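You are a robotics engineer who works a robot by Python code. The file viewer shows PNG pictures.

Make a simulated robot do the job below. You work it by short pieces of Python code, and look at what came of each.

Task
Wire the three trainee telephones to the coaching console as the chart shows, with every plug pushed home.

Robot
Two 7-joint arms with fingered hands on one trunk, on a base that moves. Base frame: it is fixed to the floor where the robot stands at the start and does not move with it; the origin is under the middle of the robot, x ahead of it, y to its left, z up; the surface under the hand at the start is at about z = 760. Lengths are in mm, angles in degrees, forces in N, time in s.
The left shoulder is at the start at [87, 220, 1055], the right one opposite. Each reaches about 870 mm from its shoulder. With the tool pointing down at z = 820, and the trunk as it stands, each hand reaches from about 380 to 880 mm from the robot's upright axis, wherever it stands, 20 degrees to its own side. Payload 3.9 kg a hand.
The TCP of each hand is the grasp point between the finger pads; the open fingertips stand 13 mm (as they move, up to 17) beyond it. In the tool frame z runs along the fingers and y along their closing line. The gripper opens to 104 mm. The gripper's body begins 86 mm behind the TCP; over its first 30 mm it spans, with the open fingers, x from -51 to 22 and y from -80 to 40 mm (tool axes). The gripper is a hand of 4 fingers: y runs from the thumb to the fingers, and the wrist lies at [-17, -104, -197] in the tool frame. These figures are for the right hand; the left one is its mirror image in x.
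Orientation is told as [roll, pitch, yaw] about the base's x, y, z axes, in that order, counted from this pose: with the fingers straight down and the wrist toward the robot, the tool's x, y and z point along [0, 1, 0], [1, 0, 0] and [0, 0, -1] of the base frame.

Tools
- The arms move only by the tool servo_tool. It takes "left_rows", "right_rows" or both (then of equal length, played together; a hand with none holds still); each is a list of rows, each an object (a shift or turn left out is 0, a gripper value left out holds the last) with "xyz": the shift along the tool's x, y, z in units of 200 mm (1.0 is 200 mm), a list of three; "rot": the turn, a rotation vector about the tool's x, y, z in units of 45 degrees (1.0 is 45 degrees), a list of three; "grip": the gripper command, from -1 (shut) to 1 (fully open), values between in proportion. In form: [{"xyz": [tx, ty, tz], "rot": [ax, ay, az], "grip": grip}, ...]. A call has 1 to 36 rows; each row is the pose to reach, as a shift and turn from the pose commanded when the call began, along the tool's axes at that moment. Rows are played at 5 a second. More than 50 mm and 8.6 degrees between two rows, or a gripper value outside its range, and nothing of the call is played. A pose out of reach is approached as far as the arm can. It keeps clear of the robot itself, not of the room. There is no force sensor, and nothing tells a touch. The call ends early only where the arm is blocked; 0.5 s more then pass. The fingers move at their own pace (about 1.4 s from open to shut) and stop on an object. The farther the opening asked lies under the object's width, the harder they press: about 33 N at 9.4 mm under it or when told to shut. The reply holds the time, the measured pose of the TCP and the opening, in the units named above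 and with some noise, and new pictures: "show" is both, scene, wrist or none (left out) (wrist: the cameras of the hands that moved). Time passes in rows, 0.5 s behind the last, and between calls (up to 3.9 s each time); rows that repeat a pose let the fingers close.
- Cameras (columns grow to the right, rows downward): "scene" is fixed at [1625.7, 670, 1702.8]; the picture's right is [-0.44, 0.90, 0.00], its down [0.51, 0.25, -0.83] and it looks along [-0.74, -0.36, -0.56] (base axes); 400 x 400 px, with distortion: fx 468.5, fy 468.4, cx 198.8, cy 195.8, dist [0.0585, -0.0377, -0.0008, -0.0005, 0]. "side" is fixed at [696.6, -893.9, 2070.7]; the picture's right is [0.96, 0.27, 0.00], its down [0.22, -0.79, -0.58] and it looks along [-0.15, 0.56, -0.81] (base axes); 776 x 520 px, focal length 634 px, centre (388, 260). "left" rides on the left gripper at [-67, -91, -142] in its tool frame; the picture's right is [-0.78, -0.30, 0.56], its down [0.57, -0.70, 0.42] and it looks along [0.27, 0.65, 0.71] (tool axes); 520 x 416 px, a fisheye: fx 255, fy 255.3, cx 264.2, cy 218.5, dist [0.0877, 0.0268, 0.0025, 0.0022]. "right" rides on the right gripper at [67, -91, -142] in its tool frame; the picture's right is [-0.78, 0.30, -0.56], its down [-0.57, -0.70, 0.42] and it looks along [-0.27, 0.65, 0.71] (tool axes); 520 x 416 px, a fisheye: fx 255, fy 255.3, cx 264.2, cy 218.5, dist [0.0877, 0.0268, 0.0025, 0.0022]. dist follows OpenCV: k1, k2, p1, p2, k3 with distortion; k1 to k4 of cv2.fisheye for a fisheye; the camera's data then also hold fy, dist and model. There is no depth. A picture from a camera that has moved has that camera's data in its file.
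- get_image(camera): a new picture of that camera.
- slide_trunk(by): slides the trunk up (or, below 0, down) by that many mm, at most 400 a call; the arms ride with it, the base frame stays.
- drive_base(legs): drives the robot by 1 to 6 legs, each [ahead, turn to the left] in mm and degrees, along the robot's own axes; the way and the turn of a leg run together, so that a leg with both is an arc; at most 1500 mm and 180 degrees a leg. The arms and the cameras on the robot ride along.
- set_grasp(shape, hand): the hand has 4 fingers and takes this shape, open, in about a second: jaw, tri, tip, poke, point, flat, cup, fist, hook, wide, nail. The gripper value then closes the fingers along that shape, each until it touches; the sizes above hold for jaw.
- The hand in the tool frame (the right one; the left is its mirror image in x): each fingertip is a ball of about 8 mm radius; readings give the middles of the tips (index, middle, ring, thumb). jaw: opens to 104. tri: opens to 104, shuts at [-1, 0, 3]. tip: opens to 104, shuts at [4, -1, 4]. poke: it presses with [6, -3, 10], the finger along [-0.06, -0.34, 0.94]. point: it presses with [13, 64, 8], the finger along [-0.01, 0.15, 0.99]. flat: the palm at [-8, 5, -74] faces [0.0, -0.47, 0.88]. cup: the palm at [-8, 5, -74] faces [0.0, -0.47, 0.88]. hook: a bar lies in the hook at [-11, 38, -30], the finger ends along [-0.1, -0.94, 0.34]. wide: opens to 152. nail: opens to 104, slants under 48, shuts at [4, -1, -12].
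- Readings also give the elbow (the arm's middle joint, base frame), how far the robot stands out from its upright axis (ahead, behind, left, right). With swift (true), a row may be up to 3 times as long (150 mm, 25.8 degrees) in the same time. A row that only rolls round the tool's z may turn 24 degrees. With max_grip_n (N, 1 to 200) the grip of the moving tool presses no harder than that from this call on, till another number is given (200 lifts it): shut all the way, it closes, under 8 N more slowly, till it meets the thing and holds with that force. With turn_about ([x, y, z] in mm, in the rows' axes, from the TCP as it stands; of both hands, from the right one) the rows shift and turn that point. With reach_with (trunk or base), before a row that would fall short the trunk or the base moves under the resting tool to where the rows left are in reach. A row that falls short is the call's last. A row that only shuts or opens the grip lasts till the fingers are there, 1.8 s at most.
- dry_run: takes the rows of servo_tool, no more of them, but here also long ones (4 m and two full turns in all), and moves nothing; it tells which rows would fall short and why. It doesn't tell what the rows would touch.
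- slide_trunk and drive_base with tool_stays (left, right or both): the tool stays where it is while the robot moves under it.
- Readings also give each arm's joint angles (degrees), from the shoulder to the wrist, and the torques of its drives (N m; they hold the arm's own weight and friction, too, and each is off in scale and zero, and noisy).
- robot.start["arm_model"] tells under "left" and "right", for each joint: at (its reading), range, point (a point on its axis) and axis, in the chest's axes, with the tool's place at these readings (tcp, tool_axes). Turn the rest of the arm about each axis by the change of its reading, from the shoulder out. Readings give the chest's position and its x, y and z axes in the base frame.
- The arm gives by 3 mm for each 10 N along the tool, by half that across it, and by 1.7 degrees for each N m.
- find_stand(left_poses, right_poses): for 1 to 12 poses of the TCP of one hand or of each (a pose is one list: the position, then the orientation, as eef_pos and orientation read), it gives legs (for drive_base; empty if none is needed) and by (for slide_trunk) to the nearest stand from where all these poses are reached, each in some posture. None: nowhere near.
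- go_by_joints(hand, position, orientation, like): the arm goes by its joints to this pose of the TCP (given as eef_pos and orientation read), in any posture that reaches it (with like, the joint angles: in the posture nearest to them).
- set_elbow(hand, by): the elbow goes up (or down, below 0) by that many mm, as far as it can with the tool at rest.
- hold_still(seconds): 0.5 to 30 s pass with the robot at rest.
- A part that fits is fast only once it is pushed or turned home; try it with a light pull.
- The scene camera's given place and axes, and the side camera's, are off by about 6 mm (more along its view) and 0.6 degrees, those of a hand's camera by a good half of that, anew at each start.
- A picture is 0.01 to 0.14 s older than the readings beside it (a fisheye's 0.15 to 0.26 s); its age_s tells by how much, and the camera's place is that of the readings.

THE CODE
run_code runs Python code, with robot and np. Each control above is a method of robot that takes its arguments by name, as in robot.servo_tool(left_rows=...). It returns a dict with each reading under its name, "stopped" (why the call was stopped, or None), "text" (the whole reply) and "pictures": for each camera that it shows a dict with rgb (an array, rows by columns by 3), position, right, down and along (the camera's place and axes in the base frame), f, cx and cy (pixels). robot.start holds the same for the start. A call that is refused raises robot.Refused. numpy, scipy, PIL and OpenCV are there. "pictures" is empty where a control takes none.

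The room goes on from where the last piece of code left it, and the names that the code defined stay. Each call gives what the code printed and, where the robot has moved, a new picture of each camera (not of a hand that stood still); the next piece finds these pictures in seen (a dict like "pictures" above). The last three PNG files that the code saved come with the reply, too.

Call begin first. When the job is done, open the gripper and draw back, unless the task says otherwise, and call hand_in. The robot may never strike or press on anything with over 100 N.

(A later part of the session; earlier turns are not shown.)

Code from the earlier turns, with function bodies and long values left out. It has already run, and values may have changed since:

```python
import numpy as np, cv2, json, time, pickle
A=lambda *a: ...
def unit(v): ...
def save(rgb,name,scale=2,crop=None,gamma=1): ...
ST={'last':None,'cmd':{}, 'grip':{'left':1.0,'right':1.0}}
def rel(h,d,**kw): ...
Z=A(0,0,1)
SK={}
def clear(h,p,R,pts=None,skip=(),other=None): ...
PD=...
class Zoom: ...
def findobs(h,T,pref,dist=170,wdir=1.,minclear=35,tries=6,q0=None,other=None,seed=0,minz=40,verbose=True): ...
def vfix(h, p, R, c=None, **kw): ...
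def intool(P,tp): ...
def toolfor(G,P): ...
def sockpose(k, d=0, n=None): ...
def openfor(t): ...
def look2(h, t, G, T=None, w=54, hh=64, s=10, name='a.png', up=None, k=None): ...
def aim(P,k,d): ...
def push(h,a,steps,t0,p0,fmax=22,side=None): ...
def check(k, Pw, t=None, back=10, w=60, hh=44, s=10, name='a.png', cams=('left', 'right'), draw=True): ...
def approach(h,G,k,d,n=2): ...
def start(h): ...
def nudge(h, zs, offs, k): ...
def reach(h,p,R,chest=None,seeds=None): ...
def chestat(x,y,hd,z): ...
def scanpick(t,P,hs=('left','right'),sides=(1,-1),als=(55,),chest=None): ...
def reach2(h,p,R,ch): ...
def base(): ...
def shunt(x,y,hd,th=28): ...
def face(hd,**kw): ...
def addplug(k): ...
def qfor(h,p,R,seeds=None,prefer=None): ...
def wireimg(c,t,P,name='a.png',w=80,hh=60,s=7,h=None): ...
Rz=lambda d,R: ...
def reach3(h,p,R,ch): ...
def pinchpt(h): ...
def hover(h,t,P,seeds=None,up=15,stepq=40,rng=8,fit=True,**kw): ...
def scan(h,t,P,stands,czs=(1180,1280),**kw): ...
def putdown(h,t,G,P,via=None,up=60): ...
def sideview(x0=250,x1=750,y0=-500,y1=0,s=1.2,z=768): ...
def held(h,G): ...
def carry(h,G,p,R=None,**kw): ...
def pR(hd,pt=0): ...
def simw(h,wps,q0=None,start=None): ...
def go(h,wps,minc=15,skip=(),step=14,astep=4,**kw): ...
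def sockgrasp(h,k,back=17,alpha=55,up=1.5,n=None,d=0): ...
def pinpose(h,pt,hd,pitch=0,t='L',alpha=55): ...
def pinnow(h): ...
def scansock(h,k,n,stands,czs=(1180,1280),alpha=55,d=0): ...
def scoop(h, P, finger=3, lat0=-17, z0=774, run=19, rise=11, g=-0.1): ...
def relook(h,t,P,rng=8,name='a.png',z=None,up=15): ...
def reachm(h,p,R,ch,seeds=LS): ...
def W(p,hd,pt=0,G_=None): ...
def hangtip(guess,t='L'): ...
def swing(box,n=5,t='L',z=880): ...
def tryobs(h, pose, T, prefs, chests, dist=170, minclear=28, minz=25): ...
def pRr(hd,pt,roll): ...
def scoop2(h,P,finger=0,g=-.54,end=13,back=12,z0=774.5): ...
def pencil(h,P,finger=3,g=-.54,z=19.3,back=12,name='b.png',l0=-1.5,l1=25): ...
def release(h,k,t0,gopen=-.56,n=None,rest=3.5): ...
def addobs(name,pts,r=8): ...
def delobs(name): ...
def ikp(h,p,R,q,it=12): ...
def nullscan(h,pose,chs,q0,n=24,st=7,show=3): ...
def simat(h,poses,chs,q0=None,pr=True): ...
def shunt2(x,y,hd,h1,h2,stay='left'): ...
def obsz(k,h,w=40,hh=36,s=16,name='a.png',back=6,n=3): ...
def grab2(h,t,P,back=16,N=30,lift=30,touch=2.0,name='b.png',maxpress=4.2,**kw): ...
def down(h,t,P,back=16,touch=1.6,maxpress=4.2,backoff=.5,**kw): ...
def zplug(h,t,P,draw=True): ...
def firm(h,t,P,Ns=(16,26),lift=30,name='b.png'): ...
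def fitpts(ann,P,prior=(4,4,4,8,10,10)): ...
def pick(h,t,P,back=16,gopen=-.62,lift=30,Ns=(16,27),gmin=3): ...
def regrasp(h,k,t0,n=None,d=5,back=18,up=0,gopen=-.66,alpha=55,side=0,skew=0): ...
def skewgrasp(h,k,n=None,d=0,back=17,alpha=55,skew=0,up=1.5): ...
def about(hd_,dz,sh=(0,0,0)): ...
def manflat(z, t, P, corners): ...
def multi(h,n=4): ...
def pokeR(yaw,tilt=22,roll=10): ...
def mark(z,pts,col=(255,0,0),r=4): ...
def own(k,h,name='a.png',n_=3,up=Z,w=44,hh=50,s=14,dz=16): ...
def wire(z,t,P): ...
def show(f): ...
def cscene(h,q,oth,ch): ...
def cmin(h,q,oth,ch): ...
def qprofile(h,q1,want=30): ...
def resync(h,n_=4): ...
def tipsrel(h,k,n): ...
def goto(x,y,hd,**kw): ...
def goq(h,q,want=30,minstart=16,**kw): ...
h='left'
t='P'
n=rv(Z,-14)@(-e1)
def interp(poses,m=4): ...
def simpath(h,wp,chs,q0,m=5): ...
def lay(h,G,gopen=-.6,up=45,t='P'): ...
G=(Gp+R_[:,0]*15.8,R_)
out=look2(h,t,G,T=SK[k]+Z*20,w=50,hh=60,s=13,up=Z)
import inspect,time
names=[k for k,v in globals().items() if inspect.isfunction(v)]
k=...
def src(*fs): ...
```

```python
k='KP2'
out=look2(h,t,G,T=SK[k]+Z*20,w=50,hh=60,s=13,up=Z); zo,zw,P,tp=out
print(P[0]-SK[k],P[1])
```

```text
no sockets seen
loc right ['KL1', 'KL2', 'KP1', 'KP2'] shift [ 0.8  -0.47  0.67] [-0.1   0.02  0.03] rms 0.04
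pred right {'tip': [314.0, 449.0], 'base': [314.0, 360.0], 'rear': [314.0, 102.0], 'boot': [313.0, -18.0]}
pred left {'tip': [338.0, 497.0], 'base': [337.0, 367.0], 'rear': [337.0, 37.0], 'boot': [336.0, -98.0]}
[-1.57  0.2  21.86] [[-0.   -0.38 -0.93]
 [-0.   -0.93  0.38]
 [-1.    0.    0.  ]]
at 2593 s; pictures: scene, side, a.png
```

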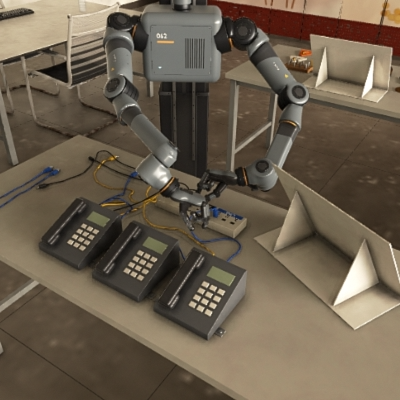

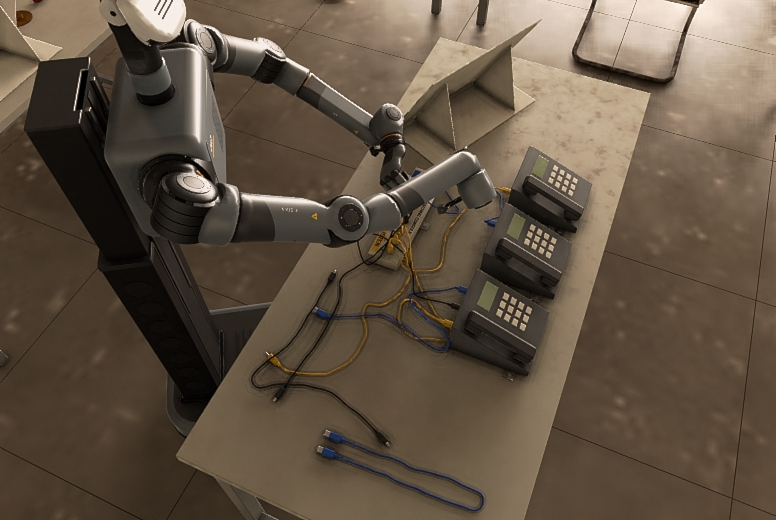

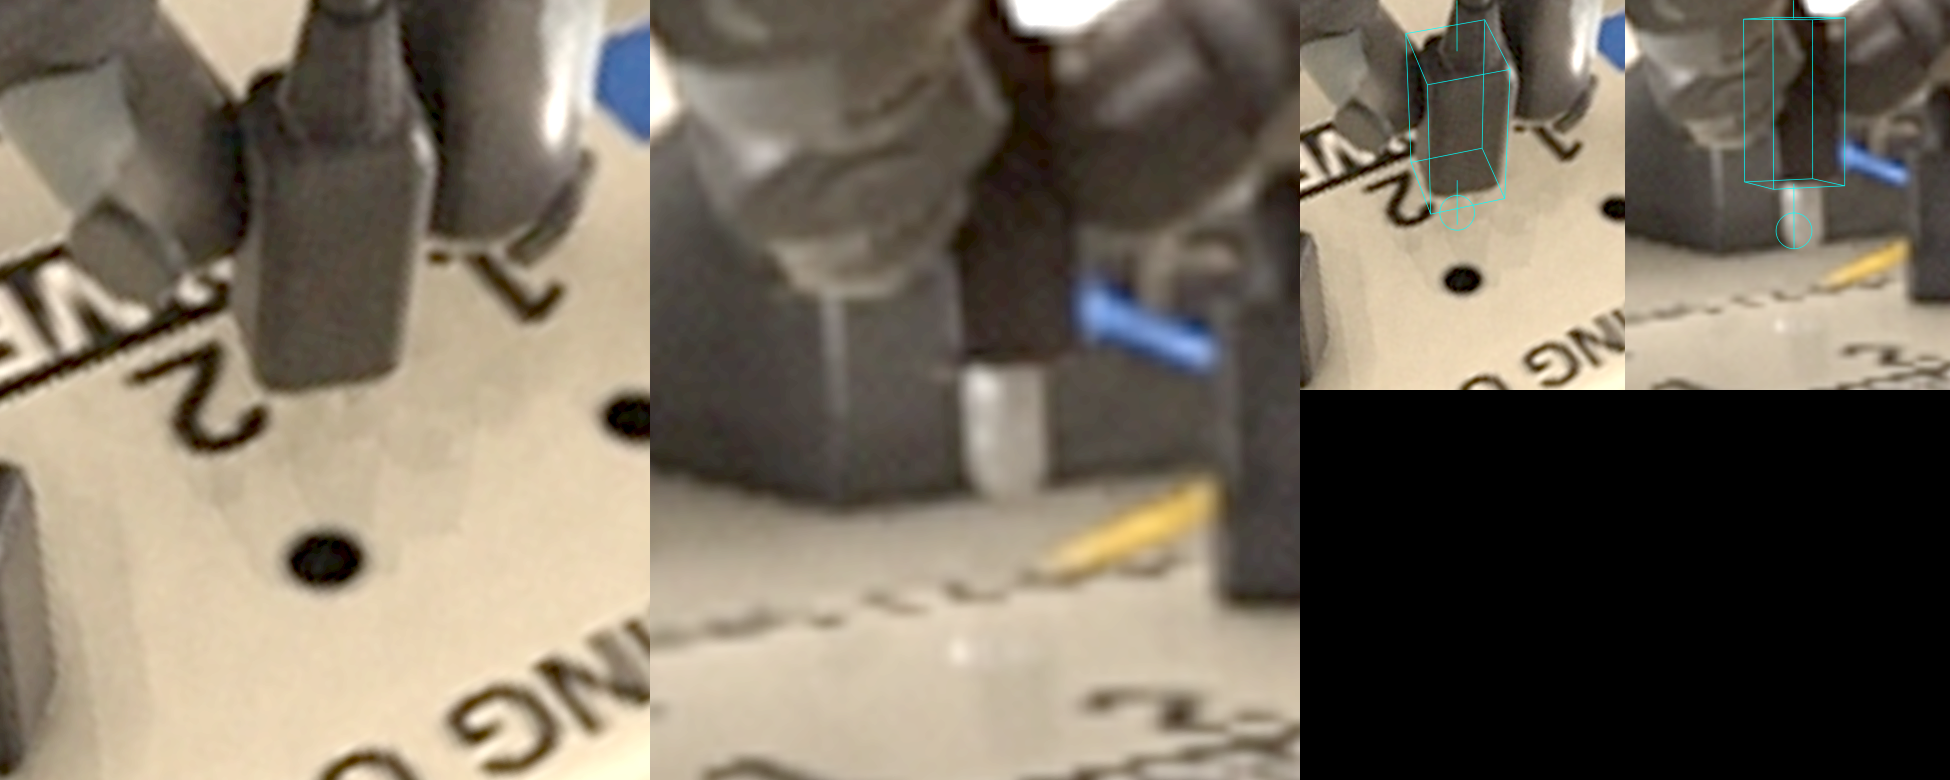

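```python
w_=5.2
ann=[(zo,(0,w_,-5.8),265,390),(zo,(0,-w_,-5.8),397,375),(zo,(-25,w_,-5.8),268,150),(zo,(-25,-w_,-5.8),420,145),(zw,(0,0,0),355-8,362-8),(zw,(10,0,0),358-8,497-8)]
P2=fitpts(ann,P); print(P2[0]-SK[k],P2[1], 'tip',P2[0]+P2[1][:,0]*10-SK[k])
wire(zo,t,P2); wire(zw,t,P2)
save(np.hstack([zo.im,zw.im]),'a.png',scale=1)
```

```text
fit dx [-1.15 -0.72  2.54  5.49 -5.87  1.13] res mm [-0.4  0.1 -0.2 -0.   0.1  0.4  0.1 -0.4 -0.4  0.1 -0.  -0.1]
[-3.65  1.83 23.01] [[-0.1  -0.46 -0.88]
 [ 0.02 -0.89  0.46]
 [-0.99  0.03  0.1 ]] tip [-4.69  2.06 13.07]
at 2593 s; pictures: a.png
```

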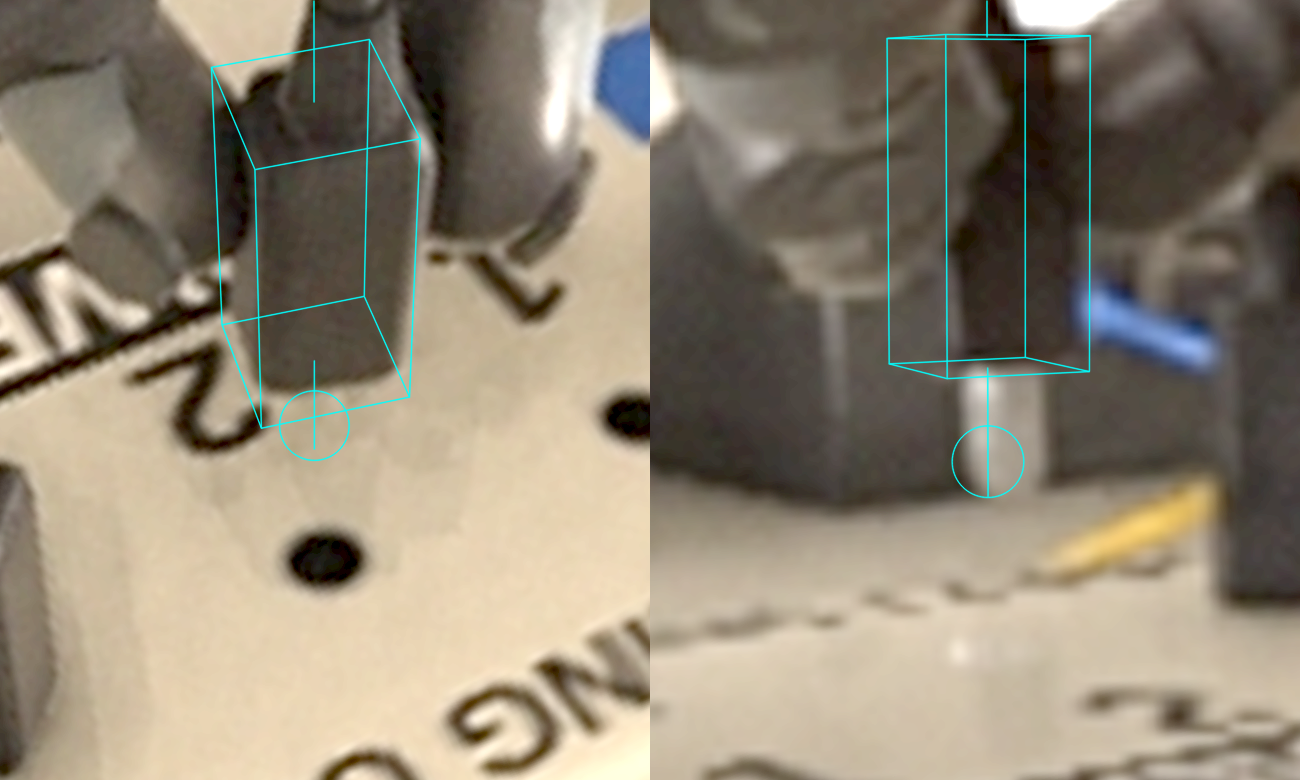

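```python
save(np.hstack([wire(zo,t,P2),wire(zw,t,P2)]),'a.png',scale=1)
print(zo.px(SK[k]), zw.px(SK[k]))
```

```text
[324.5  558.43] [324.5  644.83]
at 2593 s; pictures: a.png
```

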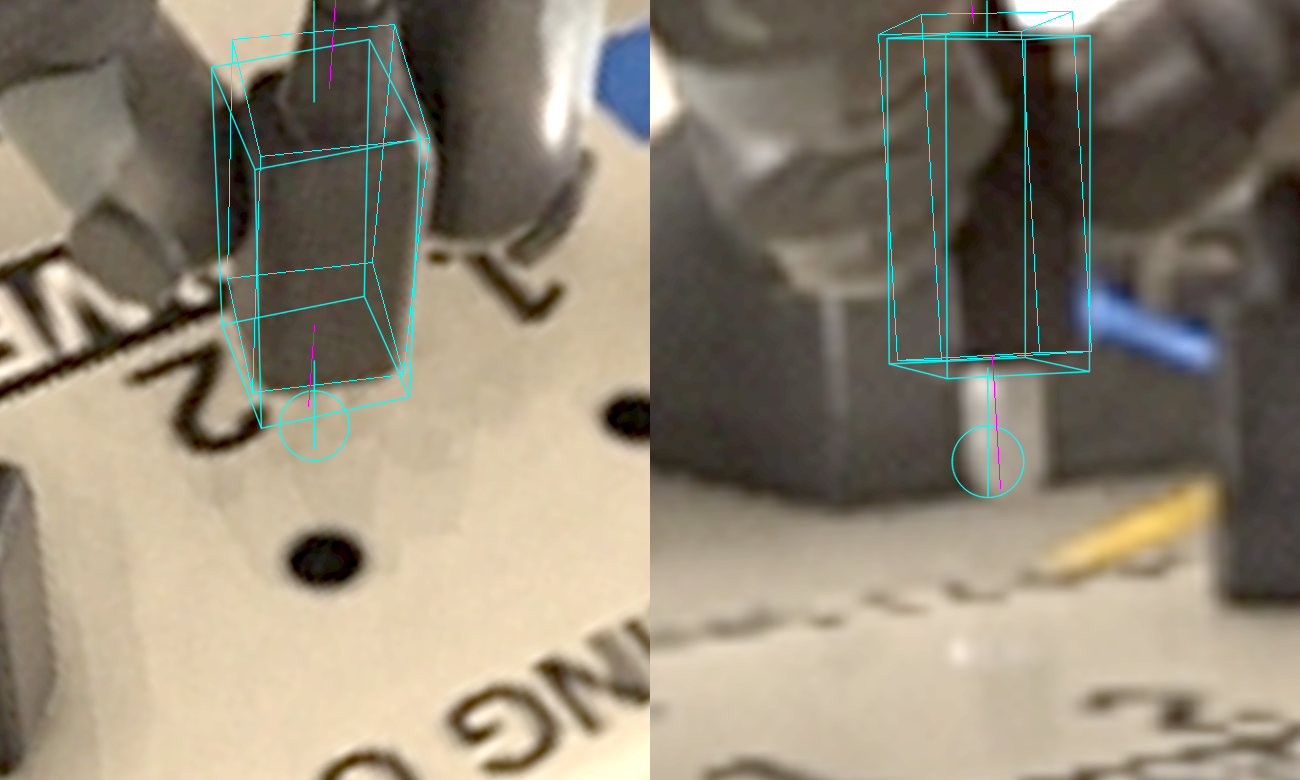

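```python
c=multi('right',4)
z=Zoom(c,SK[k]+Z*12,w=30,h=36,s=22,up=Z)
im=z.im.astype(float); g=im.mean(2)
e=np.clip((im-np.percentile(g,45))/(np.percentile(g,99)-np.percentile(g,45)),0,1)*255
save(np.hstack([z.im,e.astype(np.uint8),wire(z,t,P2)]),'a.png',scale=1)
print(z.px(SK[k]))
```

```text
[329.5  566.71]
at 2593 s; pictures: scene, side, a.png
```

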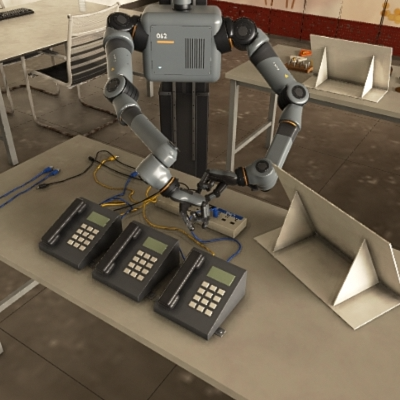

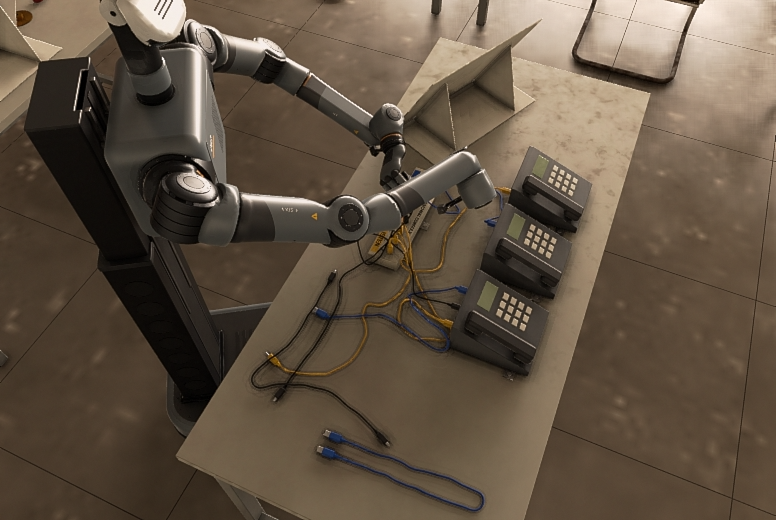

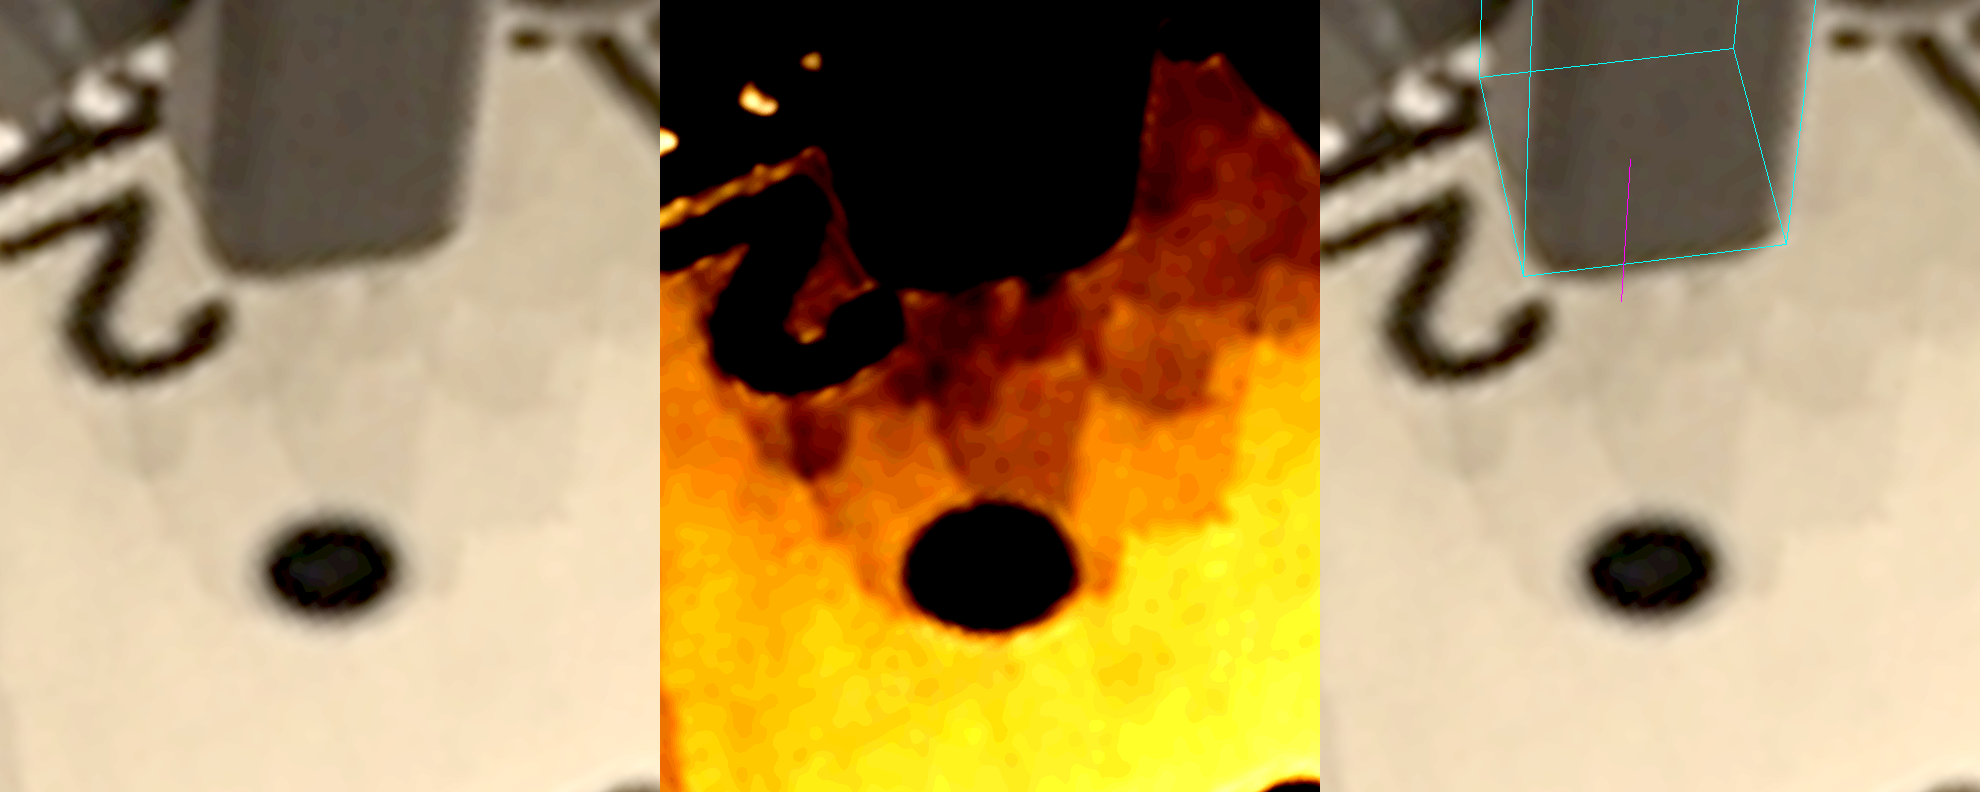

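```python
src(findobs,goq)
zo1=zo; ann1=list(ann)
for pref in [(.75,.25,.6),(.6,.5,.6),(.2,-.85,.45)]:
    try:
        r_=findobs('right',SK[k]+Z*15,unit(A(pref)),dist=170,minclear=28,minz=25,tries=5,q0=np.array(ST['last']['right_joint_angles']) if 'right_joint_angles' in ST['last'] else None)
        print(pref,r_)
    except Exception as e: print(pref,e)
print([k_ for k_ in ST['last'].keys()])
```

```text
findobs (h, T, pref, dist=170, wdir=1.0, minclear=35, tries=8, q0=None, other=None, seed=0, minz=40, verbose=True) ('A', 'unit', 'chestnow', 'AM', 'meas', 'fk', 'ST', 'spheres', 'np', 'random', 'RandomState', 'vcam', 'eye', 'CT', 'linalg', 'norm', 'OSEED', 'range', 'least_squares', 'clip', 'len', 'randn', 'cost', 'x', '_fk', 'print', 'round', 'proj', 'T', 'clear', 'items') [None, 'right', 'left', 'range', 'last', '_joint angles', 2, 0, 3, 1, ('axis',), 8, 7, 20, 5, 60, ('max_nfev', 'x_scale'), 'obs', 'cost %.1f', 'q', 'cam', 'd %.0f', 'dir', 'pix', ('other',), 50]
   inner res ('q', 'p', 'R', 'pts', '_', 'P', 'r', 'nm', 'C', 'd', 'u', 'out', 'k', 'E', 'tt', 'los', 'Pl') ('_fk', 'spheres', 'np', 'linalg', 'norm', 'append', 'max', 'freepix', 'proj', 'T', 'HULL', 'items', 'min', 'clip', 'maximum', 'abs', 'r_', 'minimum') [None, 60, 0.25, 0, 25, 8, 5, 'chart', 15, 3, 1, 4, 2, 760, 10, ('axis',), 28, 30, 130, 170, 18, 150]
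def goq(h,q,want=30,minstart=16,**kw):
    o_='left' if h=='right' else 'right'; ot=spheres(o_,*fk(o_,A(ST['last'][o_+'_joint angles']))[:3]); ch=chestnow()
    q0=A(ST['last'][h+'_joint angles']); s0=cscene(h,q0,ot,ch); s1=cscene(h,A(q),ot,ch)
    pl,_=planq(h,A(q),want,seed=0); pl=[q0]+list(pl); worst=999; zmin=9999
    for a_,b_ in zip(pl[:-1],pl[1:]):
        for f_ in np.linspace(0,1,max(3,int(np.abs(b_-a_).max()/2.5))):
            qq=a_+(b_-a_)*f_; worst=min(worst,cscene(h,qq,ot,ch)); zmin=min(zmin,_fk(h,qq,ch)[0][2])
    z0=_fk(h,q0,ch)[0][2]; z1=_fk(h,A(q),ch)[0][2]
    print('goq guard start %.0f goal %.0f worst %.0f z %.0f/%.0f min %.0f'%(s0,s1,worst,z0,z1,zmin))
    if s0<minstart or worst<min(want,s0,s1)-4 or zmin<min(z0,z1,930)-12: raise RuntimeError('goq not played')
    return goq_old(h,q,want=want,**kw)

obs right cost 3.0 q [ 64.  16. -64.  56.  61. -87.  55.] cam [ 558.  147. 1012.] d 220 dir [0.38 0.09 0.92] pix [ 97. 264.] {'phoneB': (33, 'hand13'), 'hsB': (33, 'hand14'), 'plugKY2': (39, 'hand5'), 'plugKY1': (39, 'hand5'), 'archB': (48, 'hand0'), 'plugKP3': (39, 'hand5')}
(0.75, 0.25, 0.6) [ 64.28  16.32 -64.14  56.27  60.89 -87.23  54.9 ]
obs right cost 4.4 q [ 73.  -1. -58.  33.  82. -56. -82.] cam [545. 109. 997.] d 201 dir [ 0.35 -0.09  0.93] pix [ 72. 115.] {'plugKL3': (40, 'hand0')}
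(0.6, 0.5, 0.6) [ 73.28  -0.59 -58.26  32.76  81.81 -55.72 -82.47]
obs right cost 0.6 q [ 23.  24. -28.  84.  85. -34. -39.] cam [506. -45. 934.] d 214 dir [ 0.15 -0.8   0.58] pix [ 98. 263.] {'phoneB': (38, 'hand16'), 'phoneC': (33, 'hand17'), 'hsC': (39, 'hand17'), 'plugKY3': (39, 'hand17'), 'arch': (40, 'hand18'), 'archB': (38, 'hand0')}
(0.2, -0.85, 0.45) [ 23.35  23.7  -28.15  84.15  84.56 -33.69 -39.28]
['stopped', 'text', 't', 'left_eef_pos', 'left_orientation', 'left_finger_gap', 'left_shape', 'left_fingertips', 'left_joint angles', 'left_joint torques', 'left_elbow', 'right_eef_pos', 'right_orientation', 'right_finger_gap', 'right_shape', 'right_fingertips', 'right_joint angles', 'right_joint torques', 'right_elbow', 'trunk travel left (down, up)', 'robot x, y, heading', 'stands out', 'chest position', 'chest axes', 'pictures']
at 2593 s; pictures: none, as the robot has not moved
```

```python
G=intool(P2,tp)
pt_,Rt_=toolfor(G,sockpose(k,16,n))
print({a:v for a,v in clear(h,*toolfor(G,sockpose(k,0,n))).items() if v[0]<25})
vfix(h,pt_,Rt_,step=3,astep=2); vfix(h,pt_,Rt_,step=3,astep=2)
out=look2(h,t,G,T=SK[k]+Z*16,w=50,hh=60,s=13,up=Z); zo,zw,P,tp=out
print(P[0]-SK[k],P[1],zo.px(SK[k]),zw.px(SK[k]))
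```

```text
{'console': (2, 'hand5'), 'plugKY1': (22, 'hand2'), 'plugKL3': (19, 'hand6'), 'plugKP3': (-3, 'hand0'), 'cordK': (18, 'hand9'), 'cordK3': (4, 'hand11'), 'table': (11, 'hand18')}
vfix d [ 1.38 -1.63 -7.23] [-1.05 -5.98  5.53]
vfix d [ 0.33 -0.51 -0.37] [-0.26  0.02 -0.13]
loc left ['BY'] shift [ 0.49  0.74 -0.32] [-0.12  0.04 -0.  ] rms 0.01
loc right ['KL1', 'KL2', 'KP1', 'KP2'] shift [ 0.3  -0.16  0.56] [-0.2   0.02  0.07] rms 0.31
pred right {'tip': [324.0, 481.0], 'base': [324.0, 394.0], 'rear': [324.0, 143.0], 'boot': [324.0, 25.0]}
pred left {'tip': [325.0, 515.0], 'base': [325.0, 386.0], 'rear': [324.0, 62.0], 'boot': [324.0, -68.0]}
[ 0.57 -0.51 16.28] [[ 0.   -0.37 -0.93]
 [-0.   -0.93  0.37]
 [-1.    0.   -0.  ]] [324.5  524.19] [324.5  597.36]
at 2597 s; pictures: scene, left, side, a.png
```

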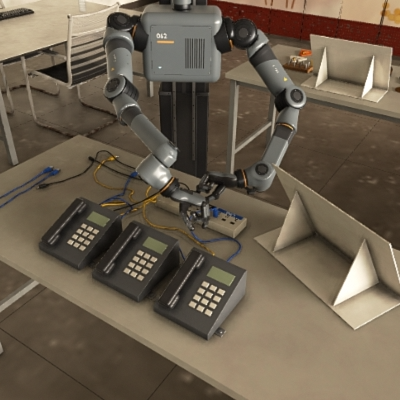

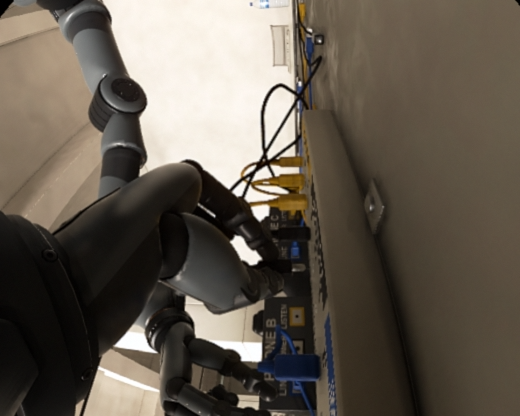

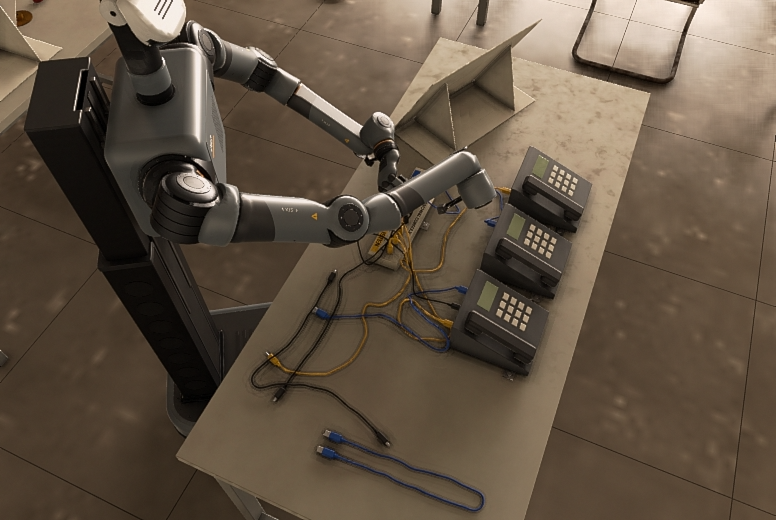

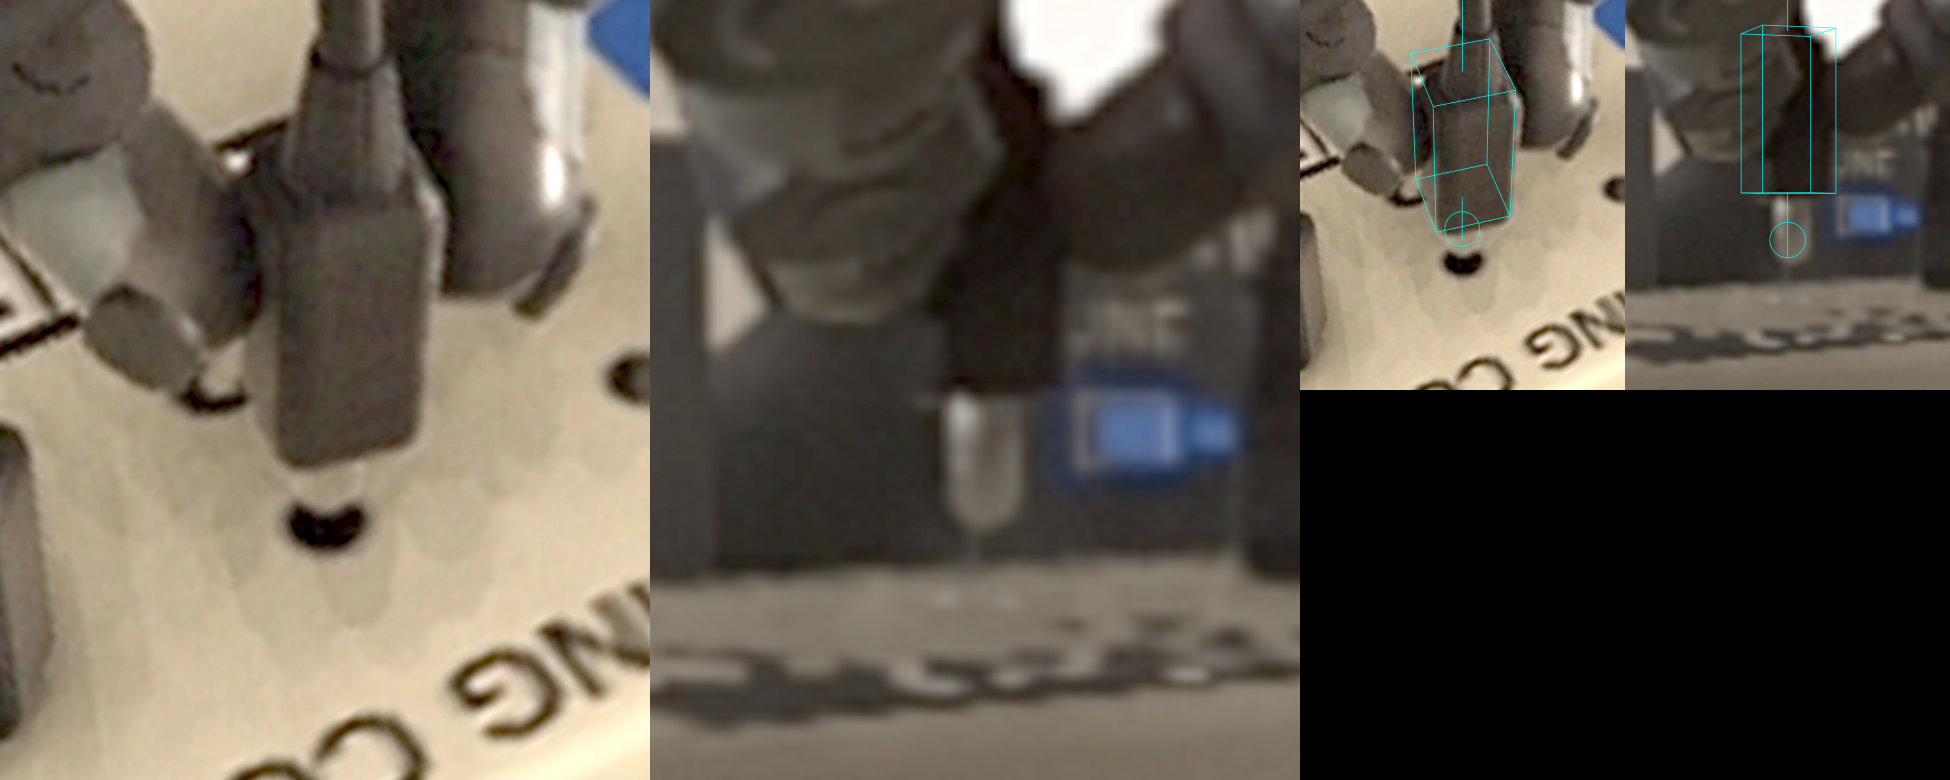

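```python
rel(h,A([-.4,.4,0]),quiet=True,hold=1)
t0,p0=start(h)
push(h,-Z,[3,2,1.5,1.5,1.5,1.5],t0,p0,fmax=4.5)
out=look2(h,t,G,T=SK[k]+Z*14,w=50,hh=60,s=13,up=Z); zo,zw,P,tp=out
print(P[0]-SK[k])
```

```text
cmd 3.0 meas 1.4 side [-0.4 -0.9  0. ] F [-0.  0.  0.] gap 6.8
cmd 5.0 meas 2.8 side [-0.2  0.1  0. ] F [-1.  1.  0.] gap 6.8
cmd 6.5 meas 3.4 side [0.5 0.5 0. ] F [-1.  0.  1.] gap 6.2
cmd 8.0 meas 4.3 side [-1.4  0.   0. ] F [-1. -0.  2.] gap 6.1
cmd 9.5 meas 5.9 side [-0.9 -1.   0. ] F [-1. -0.  3.] gap 6.2
cmd 11.0 meas 7.6 side [-0.5 -1.4  0. ] F [-2. -1.  3.] gap 6.0
loc left ['BP', 'BY'] shift [ 0.39  0.68 -0.38] [-0.1   0.06  0.  ] rms 0.02
loc right ['KL1', 'KL2', 'KP1'] shift [ 0.8  -0.16  0.32] [-0.05  0.05  0.01] rms 0.01
pred right {'tip': [315.0, 534.0], 'base': [315.0, 452.0], 'rear': [314.0, 217.0], 'boot': [314.0, 108.0]}
pred left {'tip': [335.0, 610.0], 'base': [334.0, 480.0], 'rear': [334.0, 156.0], 'boot': [333.0, 27.0]}
[-0.28 -0.77  7.04]
at 2603 s; pictures: scene, left, side, a.png
```

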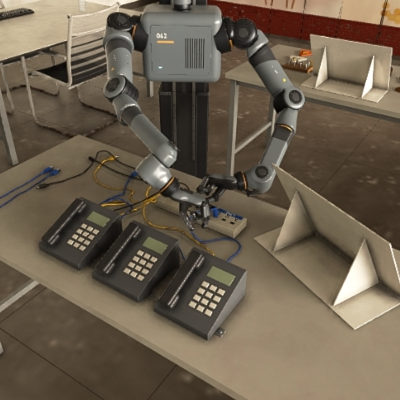

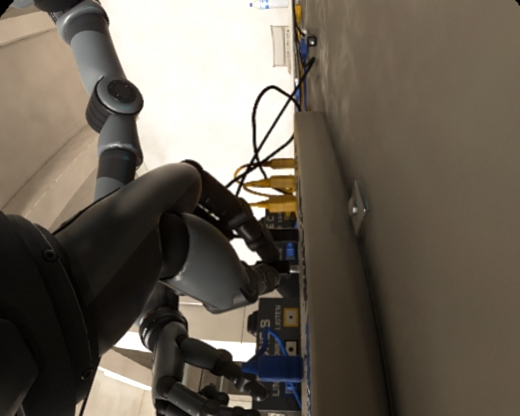

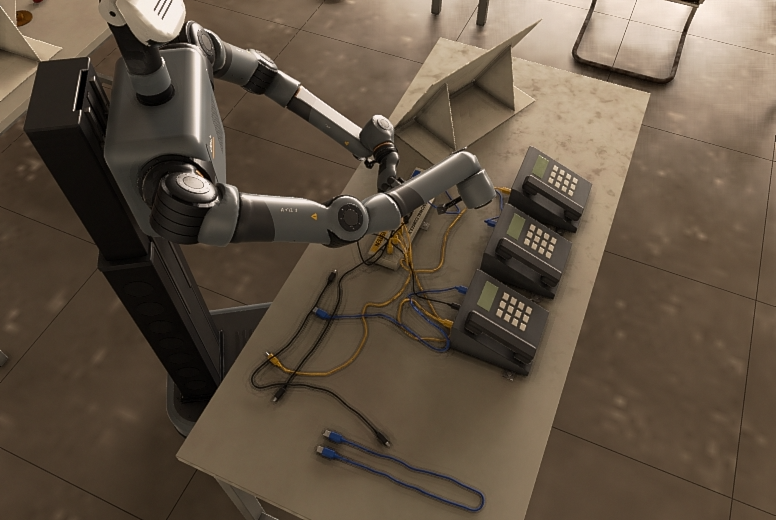

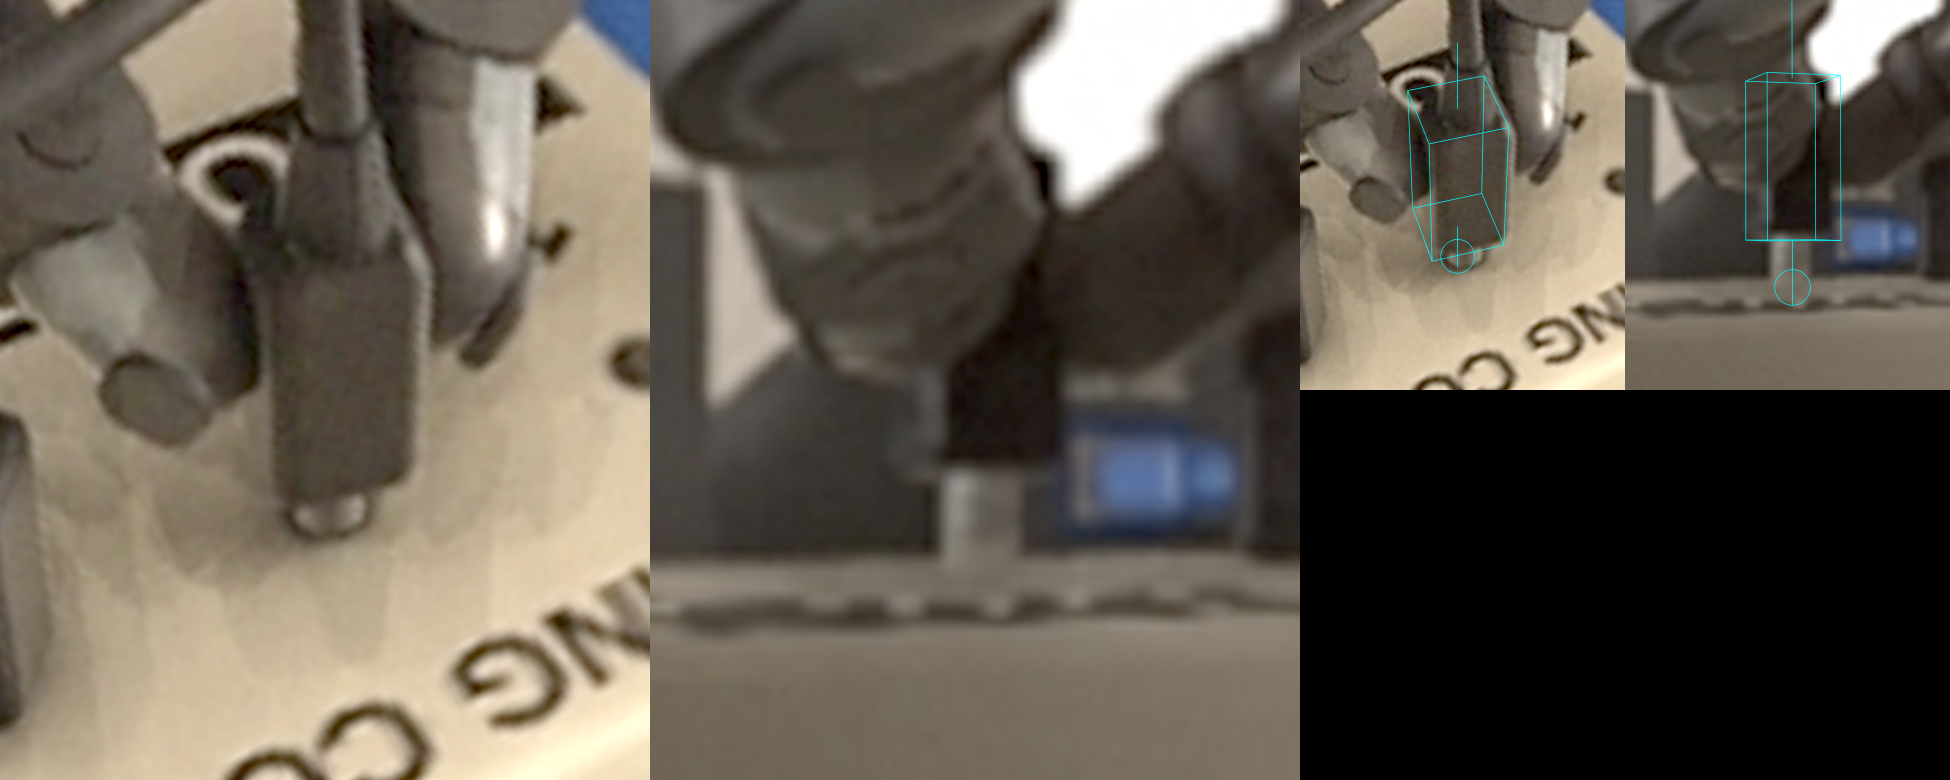

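```python
rel(h,A([.3,.6,0]),quiet=True,hold=1)
push(h,-Z,[1.5,1.5,1.5,1.5],t0,p0,fmax=9)
out=look2(h,t,G,T=SK[k]+Z*14,w=50,hh=60,s=13,up=Z); zo,zw,P,tp=out
print(P[0]-SK[k])
```

```text
cmd 12.5 meas 8.1 side [-0.6 -1.6  0. ] F [-3. -2.  5.] gap 5.8
cmd 14.0 meas 8.8 side [-0.6 -0.3  0. ] F [-2. -2.  6.] gap 5.8
cmd 15.5 meas 9.5 side [-0.6 -1.1  0. ] F [-3. -2.  7.] gap 5.8
cmd 17.0 meas 11.6 side [-0.3 -0.7  0. ] F [-2. -2.  9.] gap 5.8
loc left ['BP', 'BY'] shift [0.42 0.44 0.62] [-0.07 -0.04  0.06] rms 0.04
loc right ['KL1', 'KL2', 'KP1'] shift [0.91 0.12 0.02] [-0.04  0.04 -0.01] rms 0.02
pred right {'tip': [308.0, 556.0], 'base': [308.0, 476.0], 'rear': [307.0, 246.0], 'boot': [307.0, 140.0]}
pred left {'tip': [342.0, 648.0], 'base': [341.0, 517.0], 'rear': [340.0, 193.0], 'boot': [340.0, 64.0]}
[-0.57 -1.22  4.2 ]
at 2607 s; pictures: scene, left, side, a.png
```

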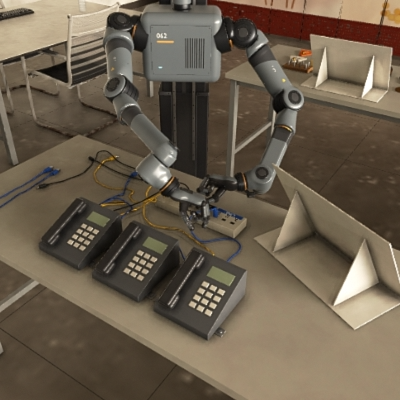

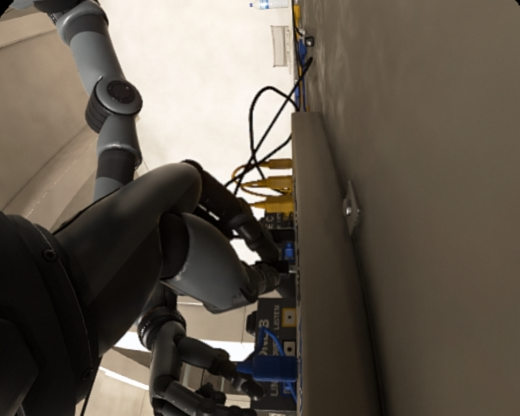

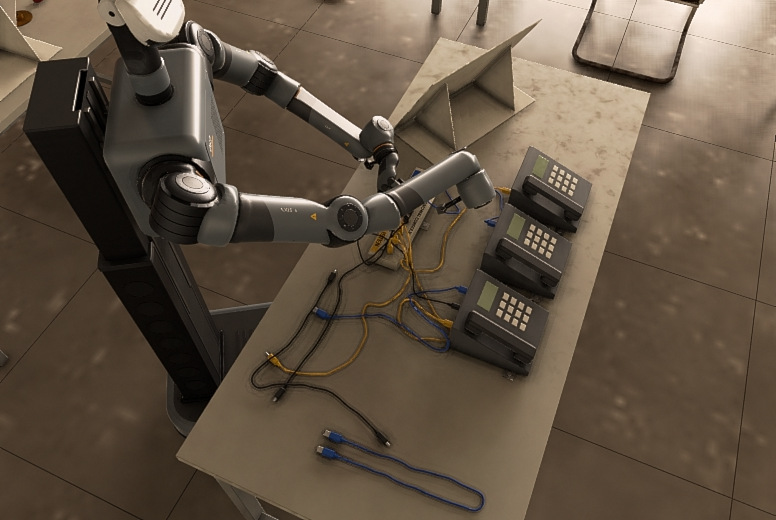

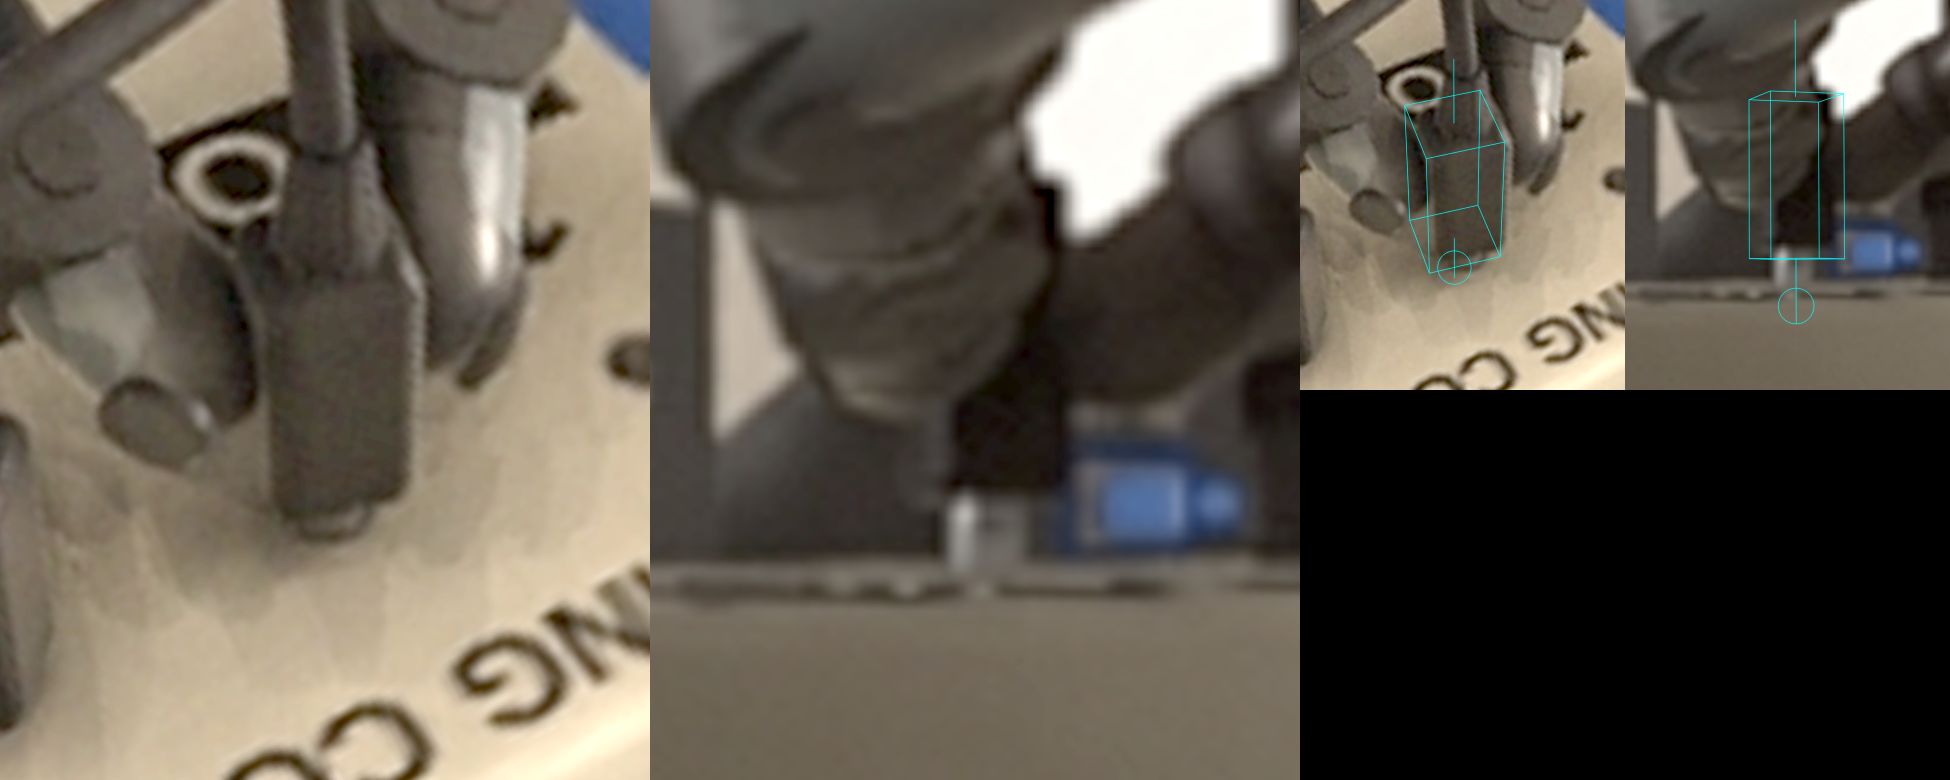

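```python
push(h,-Z,[1.5,1.5,1.5,1.5],t0,p0,fmax=14)
out=look2(h,t,G,T=SK[k]+Z*14,w=50,hh=60,s=13,up=Z); zo,zw,P,tp=out
print(P[0]-SK[k])
```

```text
cmd 18.5 meas 11.4 side [-1.1 -1.7  0. ] F [-4. -2. 11.] gap 5.8
cmd 20.0 meas 11.7 side [-0.9 -2.   0. ] F [-3. -1. 13.] gap 6.0
cmd 21.5 meas 14.7 side [-1.1 -1.4  0. ] F [-3. -1. 10.] gap 6.3
cmd 23.0 meas 15.1 side [-1.1 -1.5  0. ] F [-3. -0. 10.] gap 6.3
loc left ['BP', 'BY'] shift [ 0.74  0.45 -0.03] [-0.1   0.04  0.04] rms 0.11
loc right ['KL1', 'KL2', 'KP1'] shift [0.87 0.01 0.11] [-0.05  0.04 -0.  ] rms 0.02
pred right {'tip': [313.0, 582.0], 'base': [313.0, 505.0], 'rear': [311.0, 285.0], 'boot': [310.0, 183.0]}
pred left {'tip': [337.0, 719.0], 'base': [337.0, 587.0], 'rear': [338.0, 260.0], 'boot': [338.0, 130.0]}
[-1.52 -0.01 -1.13]
at 2610 s; pictures: scene, left, side, a.png
```

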